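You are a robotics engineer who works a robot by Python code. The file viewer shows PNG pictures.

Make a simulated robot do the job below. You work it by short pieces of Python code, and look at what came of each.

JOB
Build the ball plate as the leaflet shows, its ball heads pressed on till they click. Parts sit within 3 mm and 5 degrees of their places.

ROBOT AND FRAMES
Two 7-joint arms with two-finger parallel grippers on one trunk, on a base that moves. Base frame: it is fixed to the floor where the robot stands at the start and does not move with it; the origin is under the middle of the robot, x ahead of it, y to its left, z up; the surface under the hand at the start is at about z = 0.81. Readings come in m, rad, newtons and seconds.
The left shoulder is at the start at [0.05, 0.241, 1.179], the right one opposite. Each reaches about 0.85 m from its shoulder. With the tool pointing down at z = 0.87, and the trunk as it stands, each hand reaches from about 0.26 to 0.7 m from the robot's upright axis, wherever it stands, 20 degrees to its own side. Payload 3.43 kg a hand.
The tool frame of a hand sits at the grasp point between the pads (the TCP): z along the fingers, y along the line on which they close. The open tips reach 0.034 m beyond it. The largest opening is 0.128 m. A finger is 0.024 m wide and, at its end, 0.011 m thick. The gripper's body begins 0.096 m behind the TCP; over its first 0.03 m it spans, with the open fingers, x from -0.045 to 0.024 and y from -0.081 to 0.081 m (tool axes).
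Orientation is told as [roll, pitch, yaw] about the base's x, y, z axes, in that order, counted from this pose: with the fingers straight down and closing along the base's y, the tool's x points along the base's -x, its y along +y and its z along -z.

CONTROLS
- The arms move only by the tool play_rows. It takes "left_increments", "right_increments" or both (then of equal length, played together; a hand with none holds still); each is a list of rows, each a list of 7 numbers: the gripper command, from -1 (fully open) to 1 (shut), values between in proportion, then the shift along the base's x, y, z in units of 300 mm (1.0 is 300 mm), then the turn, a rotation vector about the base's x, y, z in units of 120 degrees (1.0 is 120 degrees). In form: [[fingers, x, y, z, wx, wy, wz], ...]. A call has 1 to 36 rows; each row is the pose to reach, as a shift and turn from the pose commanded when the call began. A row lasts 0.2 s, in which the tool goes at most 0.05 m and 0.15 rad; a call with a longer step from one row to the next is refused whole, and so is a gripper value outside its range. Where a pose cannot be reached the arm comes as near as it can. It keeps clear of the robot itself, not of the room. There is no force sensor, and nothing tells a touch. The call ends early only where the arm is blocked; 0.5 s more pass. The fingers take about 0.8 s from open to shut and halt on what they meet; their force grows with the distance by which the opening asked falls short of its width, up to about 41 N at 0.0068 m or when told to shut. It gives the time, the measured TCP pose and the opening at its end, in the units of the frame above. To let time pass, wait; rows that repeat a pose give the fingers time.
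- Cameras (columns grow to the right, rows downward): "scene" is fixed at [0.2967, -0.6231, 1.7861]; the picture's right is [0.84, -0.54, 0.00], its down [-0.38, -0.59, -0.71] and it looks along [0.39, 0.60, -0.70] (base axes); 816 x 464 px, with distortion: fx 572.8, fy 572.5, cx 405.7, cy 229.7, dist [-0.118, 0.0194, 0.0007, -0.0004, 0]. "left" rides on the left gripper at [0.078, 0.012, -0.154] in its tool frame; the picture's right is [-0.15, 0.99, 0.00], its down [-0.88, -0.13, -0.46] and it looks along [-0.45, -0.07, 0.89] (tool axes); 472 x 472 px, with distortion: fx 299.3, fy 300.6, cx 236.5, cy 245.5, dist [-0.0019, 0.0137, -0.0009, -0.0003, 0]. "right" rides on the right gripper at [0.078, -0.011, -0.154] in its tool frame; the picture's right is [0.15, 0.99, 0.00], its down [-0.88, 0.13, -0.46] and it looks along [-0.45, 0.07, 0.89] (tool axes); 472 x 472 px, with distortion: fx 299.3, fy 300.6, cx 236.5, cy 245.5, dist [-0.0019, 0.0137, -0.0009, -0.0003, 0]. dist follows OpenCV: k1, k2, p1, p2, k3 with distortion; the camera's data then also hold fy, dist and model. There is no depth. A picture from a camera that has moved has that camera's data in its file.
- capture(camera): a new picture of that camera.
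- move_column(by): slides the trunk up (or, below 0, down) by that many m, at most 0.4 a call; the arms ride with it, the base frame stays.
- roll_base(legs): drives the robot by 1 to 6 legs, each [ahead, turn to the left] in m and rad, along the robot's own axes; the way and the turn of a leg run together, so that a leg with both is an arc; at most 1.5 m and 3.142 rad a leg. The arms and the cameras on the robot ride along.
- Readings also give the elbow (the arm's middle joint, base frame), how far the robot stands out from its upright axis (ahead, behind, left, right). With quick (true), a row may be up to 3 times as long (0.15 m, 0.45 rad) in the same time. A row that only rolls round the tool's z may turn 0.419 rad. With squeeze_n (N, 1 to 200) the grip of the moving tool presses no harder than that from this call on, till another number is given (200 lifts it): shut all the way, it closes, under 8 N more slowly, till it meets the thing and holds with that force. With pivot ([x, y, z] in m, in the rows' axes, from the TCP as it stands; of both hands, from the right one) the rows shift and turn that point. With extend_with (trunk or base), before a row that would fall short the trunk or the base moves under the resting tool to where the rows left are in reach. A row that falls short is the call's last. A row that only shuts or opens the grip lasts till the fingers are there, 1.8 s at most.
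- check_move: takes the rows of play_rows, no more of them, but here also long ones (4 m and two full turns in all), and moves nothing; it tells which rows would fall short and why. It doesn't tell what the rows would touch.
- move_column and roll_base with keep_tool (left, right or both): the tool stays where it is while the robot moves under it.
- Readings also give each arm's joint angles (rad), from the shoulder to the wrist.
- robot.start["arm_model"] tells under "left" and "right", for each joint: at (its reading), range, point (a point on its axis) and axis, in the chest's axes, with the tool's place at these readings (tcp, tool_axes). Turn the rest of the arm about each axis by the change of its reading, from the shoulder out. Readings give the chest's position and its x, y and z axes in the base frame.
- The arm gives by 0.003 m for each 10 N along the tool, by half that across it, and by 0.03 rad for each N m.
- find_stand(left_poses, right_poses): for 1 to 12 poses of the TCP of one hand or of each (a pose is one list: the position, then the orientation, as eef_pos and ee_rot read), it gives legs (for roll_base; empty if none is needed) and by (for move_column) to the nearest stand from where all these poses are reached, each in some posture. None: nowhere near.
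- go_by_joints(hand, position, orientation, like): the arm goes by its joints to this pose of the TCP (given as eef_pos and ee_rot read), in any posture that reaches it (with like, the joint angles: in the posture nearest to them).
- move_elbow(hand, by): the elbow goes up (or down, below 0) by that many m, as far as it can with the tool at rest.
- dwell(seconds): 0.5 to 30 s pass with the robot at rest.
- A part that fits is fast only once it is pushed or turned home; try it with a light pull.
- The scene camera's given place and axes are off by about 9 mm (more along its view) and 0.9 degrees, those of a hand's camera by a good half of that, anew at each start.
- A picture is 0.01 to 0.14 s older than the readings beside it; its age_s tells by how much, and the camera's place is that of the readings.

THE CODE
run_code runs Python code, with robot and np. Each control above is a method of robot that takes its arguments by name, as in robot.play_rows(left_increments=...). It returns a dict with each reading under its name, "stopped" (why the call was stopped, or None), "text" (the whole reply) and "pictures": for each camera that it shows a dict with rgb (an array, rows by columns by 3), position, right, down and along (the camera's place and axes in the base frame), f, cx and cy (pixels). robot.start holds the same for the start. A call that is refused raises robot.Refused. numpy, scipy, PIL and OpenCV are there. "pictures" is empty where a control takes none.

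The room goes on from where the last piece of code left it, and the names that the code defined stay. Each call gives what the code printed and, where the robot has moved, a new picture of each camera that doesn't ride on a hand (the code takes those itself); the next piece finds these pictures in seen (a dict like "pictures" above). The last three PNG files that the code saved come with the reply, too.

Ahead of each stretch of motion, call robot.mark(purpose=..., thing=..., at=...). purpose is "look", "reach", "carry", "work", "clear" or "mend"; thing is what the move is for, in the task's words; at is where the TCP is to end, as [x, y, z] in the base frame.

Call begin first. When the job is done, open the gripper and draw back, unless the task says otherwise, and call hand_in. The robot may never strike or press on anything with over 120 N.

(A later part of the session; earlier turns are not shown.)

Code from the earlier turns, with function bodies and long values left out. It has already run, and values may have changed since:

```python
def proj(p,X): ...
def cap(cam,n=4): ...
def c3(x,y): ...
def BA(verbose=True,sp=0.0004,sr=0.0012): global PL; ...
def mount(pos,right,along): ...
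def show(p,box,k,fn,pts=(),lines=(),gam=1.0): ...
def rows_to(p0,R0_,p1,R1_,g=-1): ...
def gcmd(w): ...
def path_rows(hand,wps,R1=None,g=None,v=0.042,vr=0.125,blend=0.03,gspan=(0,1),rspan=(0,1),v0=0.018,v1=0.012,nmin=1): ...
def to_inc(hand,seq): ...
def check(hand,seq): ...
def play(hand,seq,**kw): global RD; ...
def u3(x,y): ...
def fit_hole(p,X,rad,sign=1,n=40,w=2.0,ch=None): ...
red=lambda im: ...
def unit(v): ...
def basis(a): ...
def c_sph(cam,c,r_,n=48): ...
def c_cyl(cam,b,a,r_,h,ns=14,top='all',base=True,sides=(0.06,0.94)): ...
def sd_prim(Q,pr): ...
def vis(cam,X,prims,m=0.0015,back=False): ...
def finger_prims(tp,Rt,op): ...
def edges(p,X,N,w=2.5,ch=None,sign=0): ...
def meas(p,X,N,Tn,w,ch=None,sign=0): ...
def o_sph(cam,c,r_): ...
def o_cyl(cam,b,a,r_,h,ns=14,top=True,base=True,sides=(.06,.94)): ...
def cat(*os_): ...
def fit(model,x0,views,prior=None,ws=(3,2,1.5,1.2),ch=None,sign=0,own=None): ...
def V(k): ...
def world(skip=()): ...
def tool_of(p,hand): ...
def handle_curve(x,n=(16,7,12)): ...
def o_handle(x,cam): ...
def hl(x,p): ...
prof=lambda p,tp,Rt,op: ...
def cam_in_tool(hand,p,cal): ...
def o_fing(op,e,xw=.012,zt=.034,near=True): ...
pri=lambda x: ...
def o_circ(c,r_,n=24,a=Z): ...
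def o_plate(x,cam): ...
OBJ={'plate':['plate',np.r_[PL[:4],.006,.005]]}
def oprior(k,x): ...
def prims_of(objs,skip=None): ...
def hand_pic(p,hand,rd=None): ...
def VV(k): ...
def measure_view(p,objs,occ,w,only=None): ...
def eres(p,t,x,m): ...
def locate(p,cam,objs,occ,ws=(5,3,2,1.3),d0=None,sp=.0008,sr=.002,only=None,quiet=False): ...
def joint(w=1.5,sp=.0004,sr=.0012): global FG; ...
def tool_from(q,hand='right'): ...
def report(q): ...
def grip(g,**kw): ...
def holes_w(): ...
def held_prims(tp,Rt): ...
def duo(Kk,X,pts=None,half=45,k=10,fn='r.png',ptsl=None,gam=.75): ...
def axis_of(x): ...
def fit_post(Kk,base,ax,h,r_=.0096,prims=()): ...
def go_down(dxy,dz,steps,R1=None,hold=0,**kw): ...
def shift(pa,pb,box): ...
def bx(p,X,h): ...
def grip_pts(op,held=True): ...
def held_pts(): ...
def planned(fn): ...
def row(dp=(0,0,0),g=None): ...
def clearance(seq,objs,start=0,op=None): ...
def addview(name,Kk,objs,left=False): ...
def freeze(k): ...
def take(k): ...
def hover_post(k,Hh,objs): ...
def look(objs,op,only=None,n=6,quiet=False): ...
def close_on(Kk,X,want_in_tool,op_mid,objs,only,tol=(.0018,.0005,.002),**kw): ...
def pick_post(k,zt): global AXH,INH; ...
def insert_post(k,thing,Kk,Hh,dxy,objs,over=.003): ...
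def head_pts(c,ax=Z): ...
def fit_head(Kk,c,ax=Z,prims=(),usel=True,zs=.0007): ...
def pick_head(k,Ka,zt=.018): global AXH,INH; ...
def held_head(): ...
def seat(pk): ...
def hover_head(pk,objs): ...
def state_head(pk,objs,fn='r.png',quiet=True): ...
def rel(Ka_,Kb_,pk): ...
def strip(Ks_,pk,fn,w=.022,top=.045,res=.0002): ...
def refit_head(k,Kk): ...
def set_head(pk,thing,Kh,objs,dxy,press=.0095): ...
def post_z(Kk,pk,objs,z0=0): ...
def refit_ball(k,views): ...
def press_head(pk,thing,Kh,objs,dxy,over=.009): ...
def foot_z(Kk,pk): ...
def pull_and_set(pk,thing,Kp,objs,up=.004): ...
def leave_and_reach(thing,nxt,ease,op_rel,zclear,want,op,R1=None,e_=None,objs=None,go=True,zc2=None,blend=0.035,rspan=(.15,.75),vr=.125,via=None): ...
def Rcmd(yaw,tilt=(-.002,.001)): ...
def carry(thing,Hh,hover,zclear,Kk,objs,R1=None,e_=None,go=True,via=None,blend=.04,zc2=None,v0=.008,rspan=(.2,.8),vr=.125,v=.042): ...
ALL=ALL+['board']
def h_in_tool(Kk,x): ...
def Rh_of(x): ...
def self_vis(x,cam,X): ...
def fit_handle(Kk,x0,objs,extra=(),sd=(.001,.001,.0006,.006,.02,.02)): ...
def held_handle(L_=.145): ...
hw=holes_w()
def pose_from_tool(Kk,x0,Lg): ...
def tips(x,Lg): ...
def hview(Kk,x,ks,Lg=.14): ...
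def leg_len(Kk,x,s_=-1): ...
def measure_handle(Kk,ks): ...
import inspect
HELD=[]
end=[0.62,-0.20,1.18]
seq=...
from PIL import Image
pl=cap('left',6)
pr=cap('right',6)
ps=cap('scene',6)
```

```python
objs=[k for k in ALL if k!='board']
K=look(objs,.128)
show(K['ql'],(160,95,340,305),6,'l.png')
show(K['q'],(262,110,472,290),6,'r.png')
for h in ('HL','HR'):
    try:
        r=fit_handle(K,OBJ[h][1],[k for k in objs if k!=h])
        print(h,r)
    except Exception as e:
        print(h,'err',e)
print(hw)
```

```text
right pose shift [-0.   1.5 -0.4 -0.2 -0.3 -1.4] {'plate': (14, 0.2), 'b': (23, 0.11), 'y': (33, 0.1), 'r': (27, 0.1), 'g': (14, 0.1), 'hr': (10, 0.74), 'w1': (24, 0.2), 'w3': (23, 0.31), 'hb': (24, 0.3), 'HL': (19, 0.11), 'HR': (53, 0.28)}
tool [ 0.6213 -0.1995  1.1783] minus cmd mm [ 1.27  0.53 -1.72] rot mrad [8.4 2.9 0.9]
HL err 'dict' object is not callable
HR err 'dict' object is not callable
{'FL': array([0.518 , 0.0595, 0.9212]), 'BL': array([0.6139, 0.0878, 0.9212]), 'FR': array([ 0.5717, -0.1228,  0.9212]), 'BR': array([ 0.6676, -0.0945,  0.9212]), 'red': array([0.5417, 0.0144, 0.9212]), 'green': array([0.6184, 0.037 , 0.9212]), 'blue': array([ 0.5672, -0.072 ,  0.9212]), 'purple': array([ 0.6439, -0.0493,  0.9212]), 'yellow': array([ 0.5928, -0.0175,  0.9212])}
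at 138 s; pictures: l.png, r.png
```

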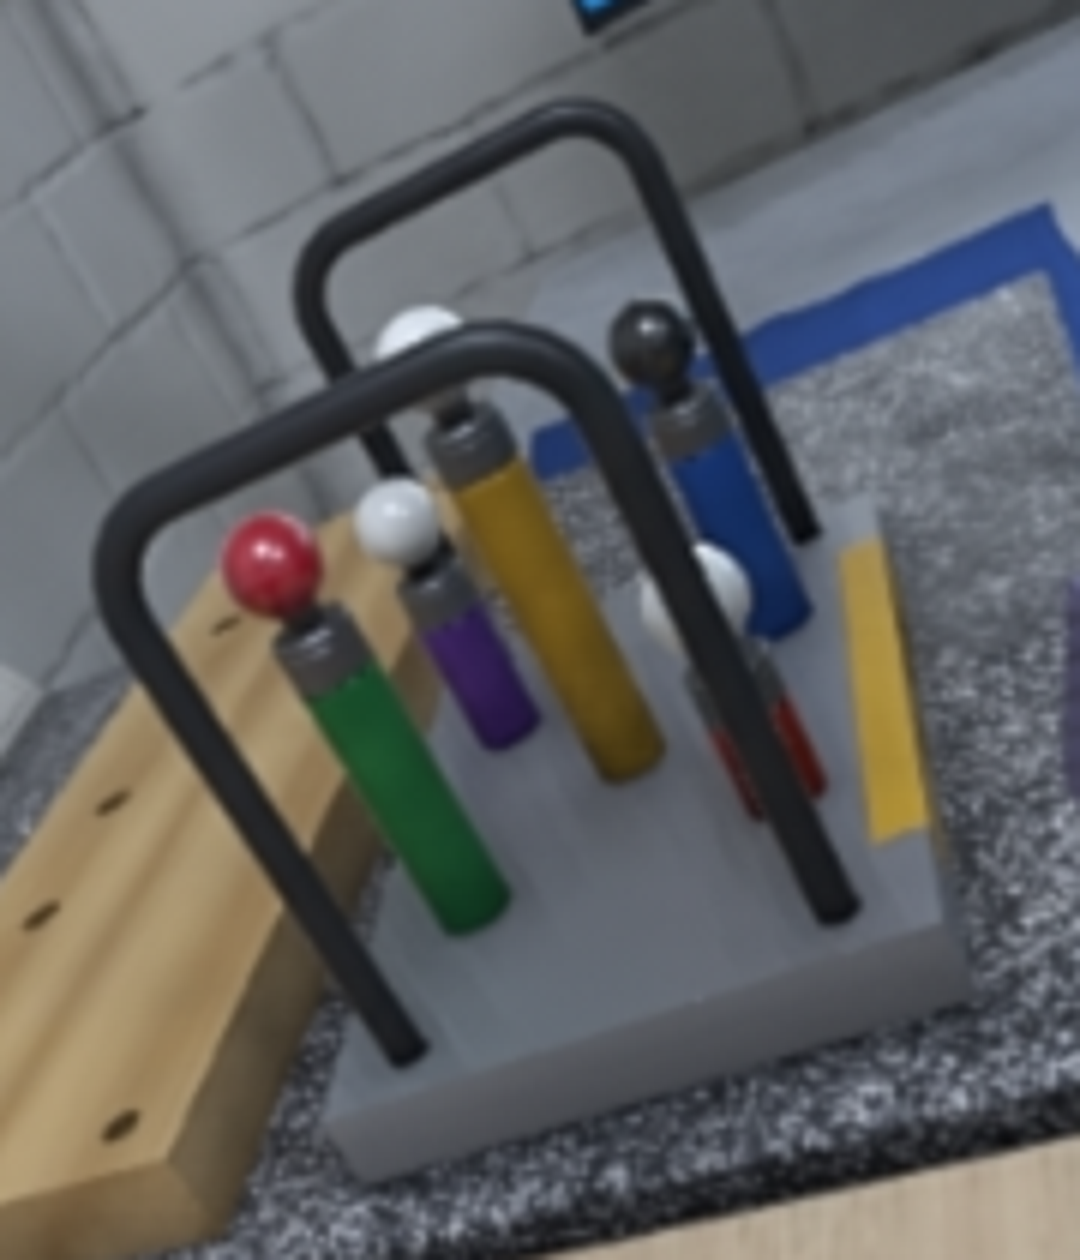

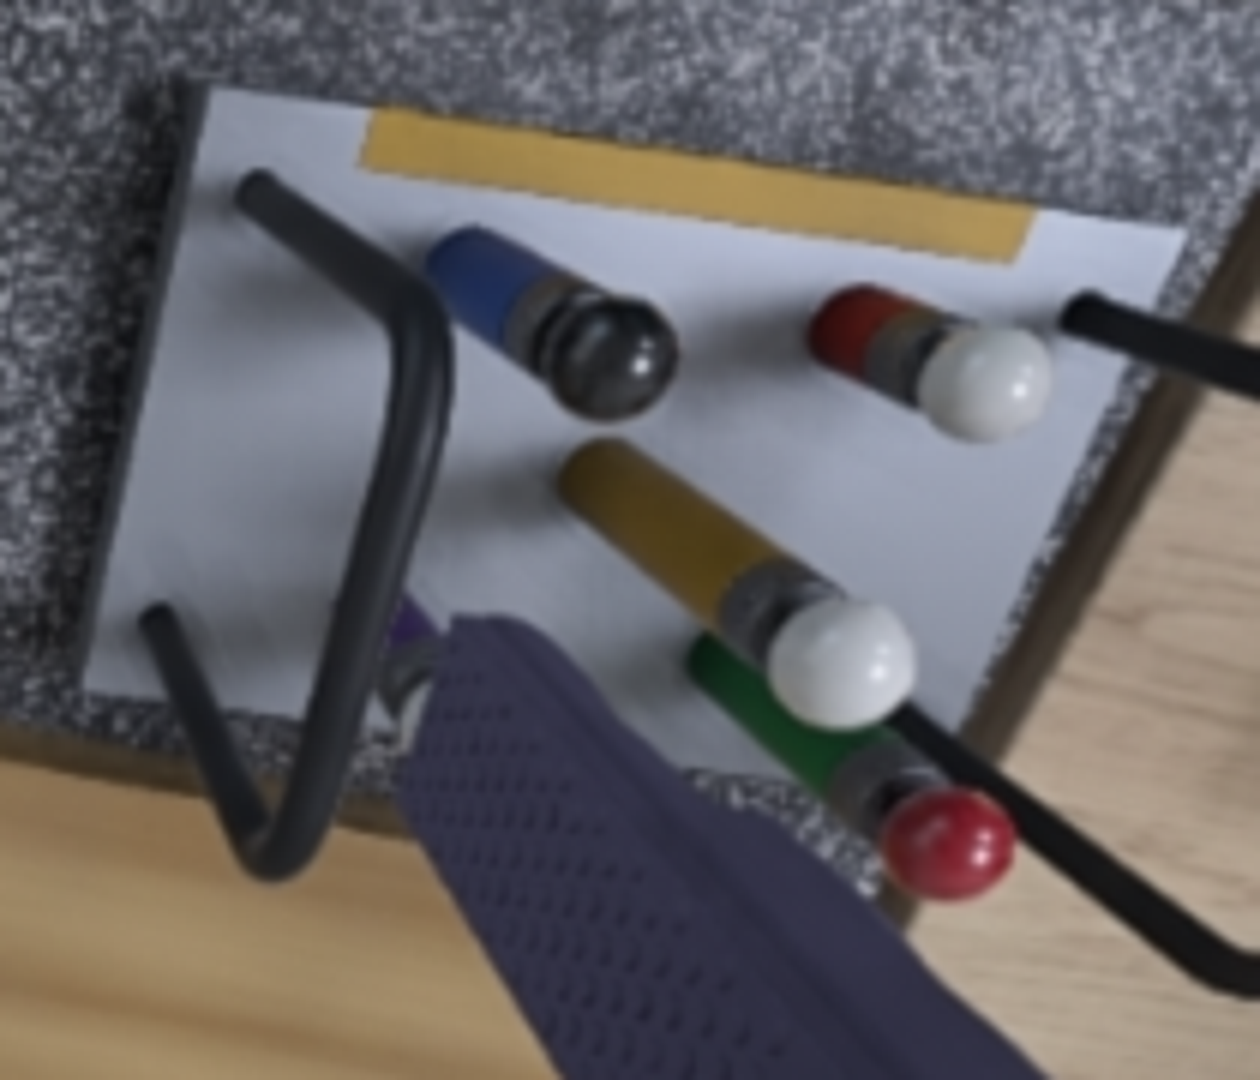

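```python
import traceback
try:
    fit_handle(K,OBJ['HL'][1],[k for k in objs if k!='HL'])
except Exception:
    print(traceback.format_exc())
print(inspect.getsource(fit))
```

```text
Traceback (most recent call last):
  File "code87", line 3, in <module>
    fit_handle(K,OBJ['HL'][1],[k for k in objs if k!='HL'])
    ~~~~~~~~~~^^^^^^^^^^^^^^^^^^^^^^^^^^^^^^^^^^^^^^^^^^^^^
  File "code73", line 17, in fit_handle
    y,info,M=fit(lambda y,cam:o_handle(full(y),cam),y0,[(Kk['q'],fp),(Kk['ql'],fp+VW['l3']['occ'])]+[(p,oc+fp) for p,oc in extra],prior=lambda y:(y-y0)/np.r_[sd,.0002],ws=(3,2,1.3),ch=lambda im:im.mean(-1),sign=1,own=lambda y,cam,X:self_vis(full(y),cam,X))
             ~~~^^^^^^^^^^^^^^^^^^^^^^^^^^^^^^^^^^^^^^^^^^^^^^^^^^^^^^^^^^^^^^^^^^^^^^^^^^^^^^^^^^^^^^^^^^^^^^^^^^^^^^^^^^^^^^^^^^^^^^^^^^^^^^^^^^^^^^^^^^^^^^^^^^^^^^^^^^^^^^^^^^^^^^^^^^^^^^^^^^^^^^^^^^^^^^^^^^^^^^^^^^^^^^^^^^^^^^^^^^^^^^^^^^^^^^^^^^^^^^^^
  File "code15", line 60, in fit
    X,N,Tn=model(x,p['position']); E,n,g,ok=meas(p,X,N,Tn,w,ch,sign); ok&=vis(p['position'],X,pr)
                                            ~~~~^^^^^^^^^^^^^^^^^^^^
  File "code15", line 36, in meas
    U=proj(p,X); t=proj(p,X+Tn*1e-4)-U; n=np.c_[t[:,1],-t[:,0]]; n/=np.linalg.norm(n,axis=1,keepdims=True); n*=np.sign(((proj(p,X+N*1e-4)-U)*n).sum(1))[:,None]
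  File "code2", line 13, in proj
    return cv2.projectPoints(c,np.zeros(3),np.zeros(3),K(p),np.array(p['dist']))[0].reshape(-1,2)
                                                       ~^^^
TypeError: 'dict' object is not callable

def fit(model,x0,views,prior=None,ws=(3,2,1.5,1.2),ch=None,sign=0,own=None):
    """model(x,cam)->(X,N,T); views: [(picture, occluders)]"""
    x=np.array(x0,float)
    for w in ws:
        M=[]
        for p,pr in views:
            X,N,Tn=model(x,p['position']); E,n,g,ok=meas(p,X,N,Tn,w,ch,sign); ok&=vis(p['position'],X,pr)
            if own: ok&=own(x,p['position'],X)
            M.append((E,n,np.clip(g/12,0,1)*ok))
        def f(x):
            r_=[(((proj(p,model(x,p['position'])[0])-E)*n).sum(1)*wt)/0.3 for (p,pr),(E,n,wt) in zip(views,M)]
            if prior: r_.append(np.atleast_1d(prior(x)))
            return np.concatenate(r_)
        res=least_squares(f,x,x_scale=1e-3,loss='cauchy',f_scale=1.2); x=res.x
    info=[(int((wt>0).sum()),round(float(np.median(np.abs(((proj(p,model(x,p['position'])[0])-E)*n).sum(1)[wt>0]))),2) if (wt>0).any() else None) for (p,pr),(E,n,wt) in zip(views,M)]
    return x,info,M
at 138 s; pictures: none, as the robot has not moved
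```

```python
KF=K
def K(p): return np.array([[p['f'],0,p['cx']],[0,p.get('fy',p['f']),p['cy']],[0,0,1.]])
for h,a,b in (('HL','FL','BL'),('HR','FR','BR')):
    x,info=fit_handle(KF,OBJ[h][1],[k for k in objs if k!=h],sd=(.003,.003,.003,.03,.05,.05))
    mid=(hw[a]+hw[b])/2
    print(h,x,info,'bar off holes mm',((x[:2]-mid[:2])*1000).round(1),'tilt deg',np.degrees(x[8:10]).round(2),'yaw off deg',round(np.degrees(x[3]-.2868),2))
# overlay of nominal ball places
im=Image.fromarray(np.clip(KF['ql']['rgb'],0,255).astype(np.uint8)).crop((160,95,340,305)).resize((1080,1260),Image.BICUBIC)
from PIL import ImageDraw
d=ImageDraw.Draw(im)
for k,hn in (('hr','green'),('w1','red'),('w2','purple'),('w3','yellow'),('hb','blue')):
    c=np.r_[hw[hn][:2],OBJ[k][1][2]]; u=(proj(KF['ql'],c[None])[0]+.5-[160,95])*6
    e=np.linalg.norm(proj(KF['ql'],(c+np.array(KF['ql']['right'])*.011)[None])[0]-proj(KF['ql'],c[None])[0])*6
    d.ellipse([u[0]-e,u[1]-e,u[0]+e,u[1]+e],outline=(0,255,255))
im.save('l.png')
```

```text
HL [ 0.5659  0.0741  1.0542  0.2819  0.0501  0.0202  0.0046  0.126  -0.0028 -0.0009] [(39, 0.08), (106, 0.09)] bar off holes mm [0.  0.4] tilt deg [-0.16 -0.05] yaw off deg -0.28
HR [ 0.62   -0.1082  1.0544  0.2891  0.05    0.0203  0.0046  0.126  -0.0031  0.0046] [(104, 0.12), (85, 0.09)] bar off holes mm [0.3 0.5] tilt deg [-0.18  0.26] yaw off deg 0.13
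at 138 s; pictures: l.png
```

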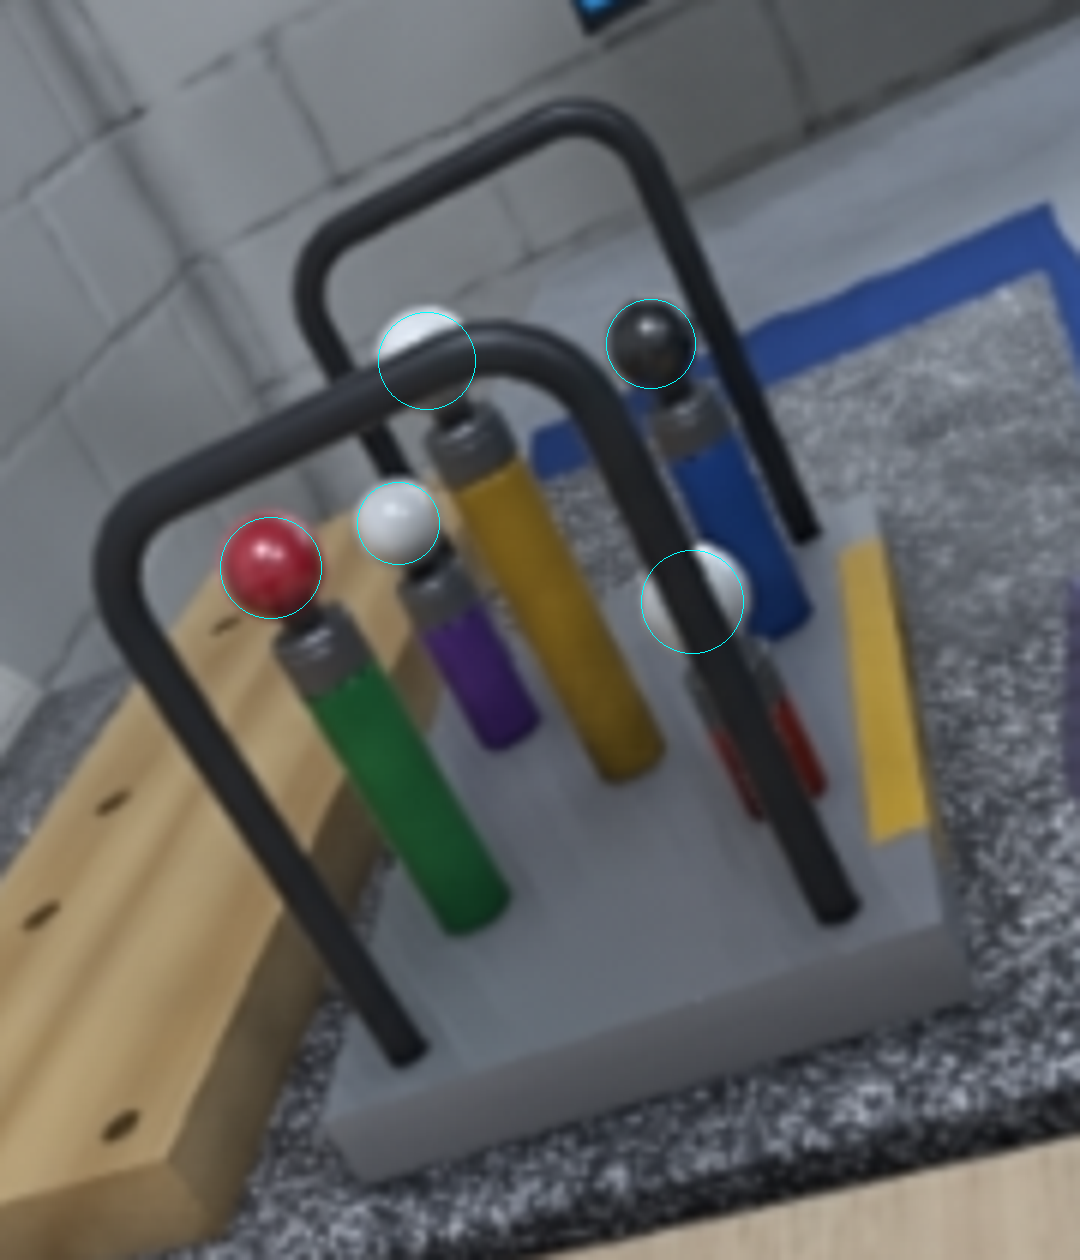

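Request:
hand_in()

```text
Handed in.
```

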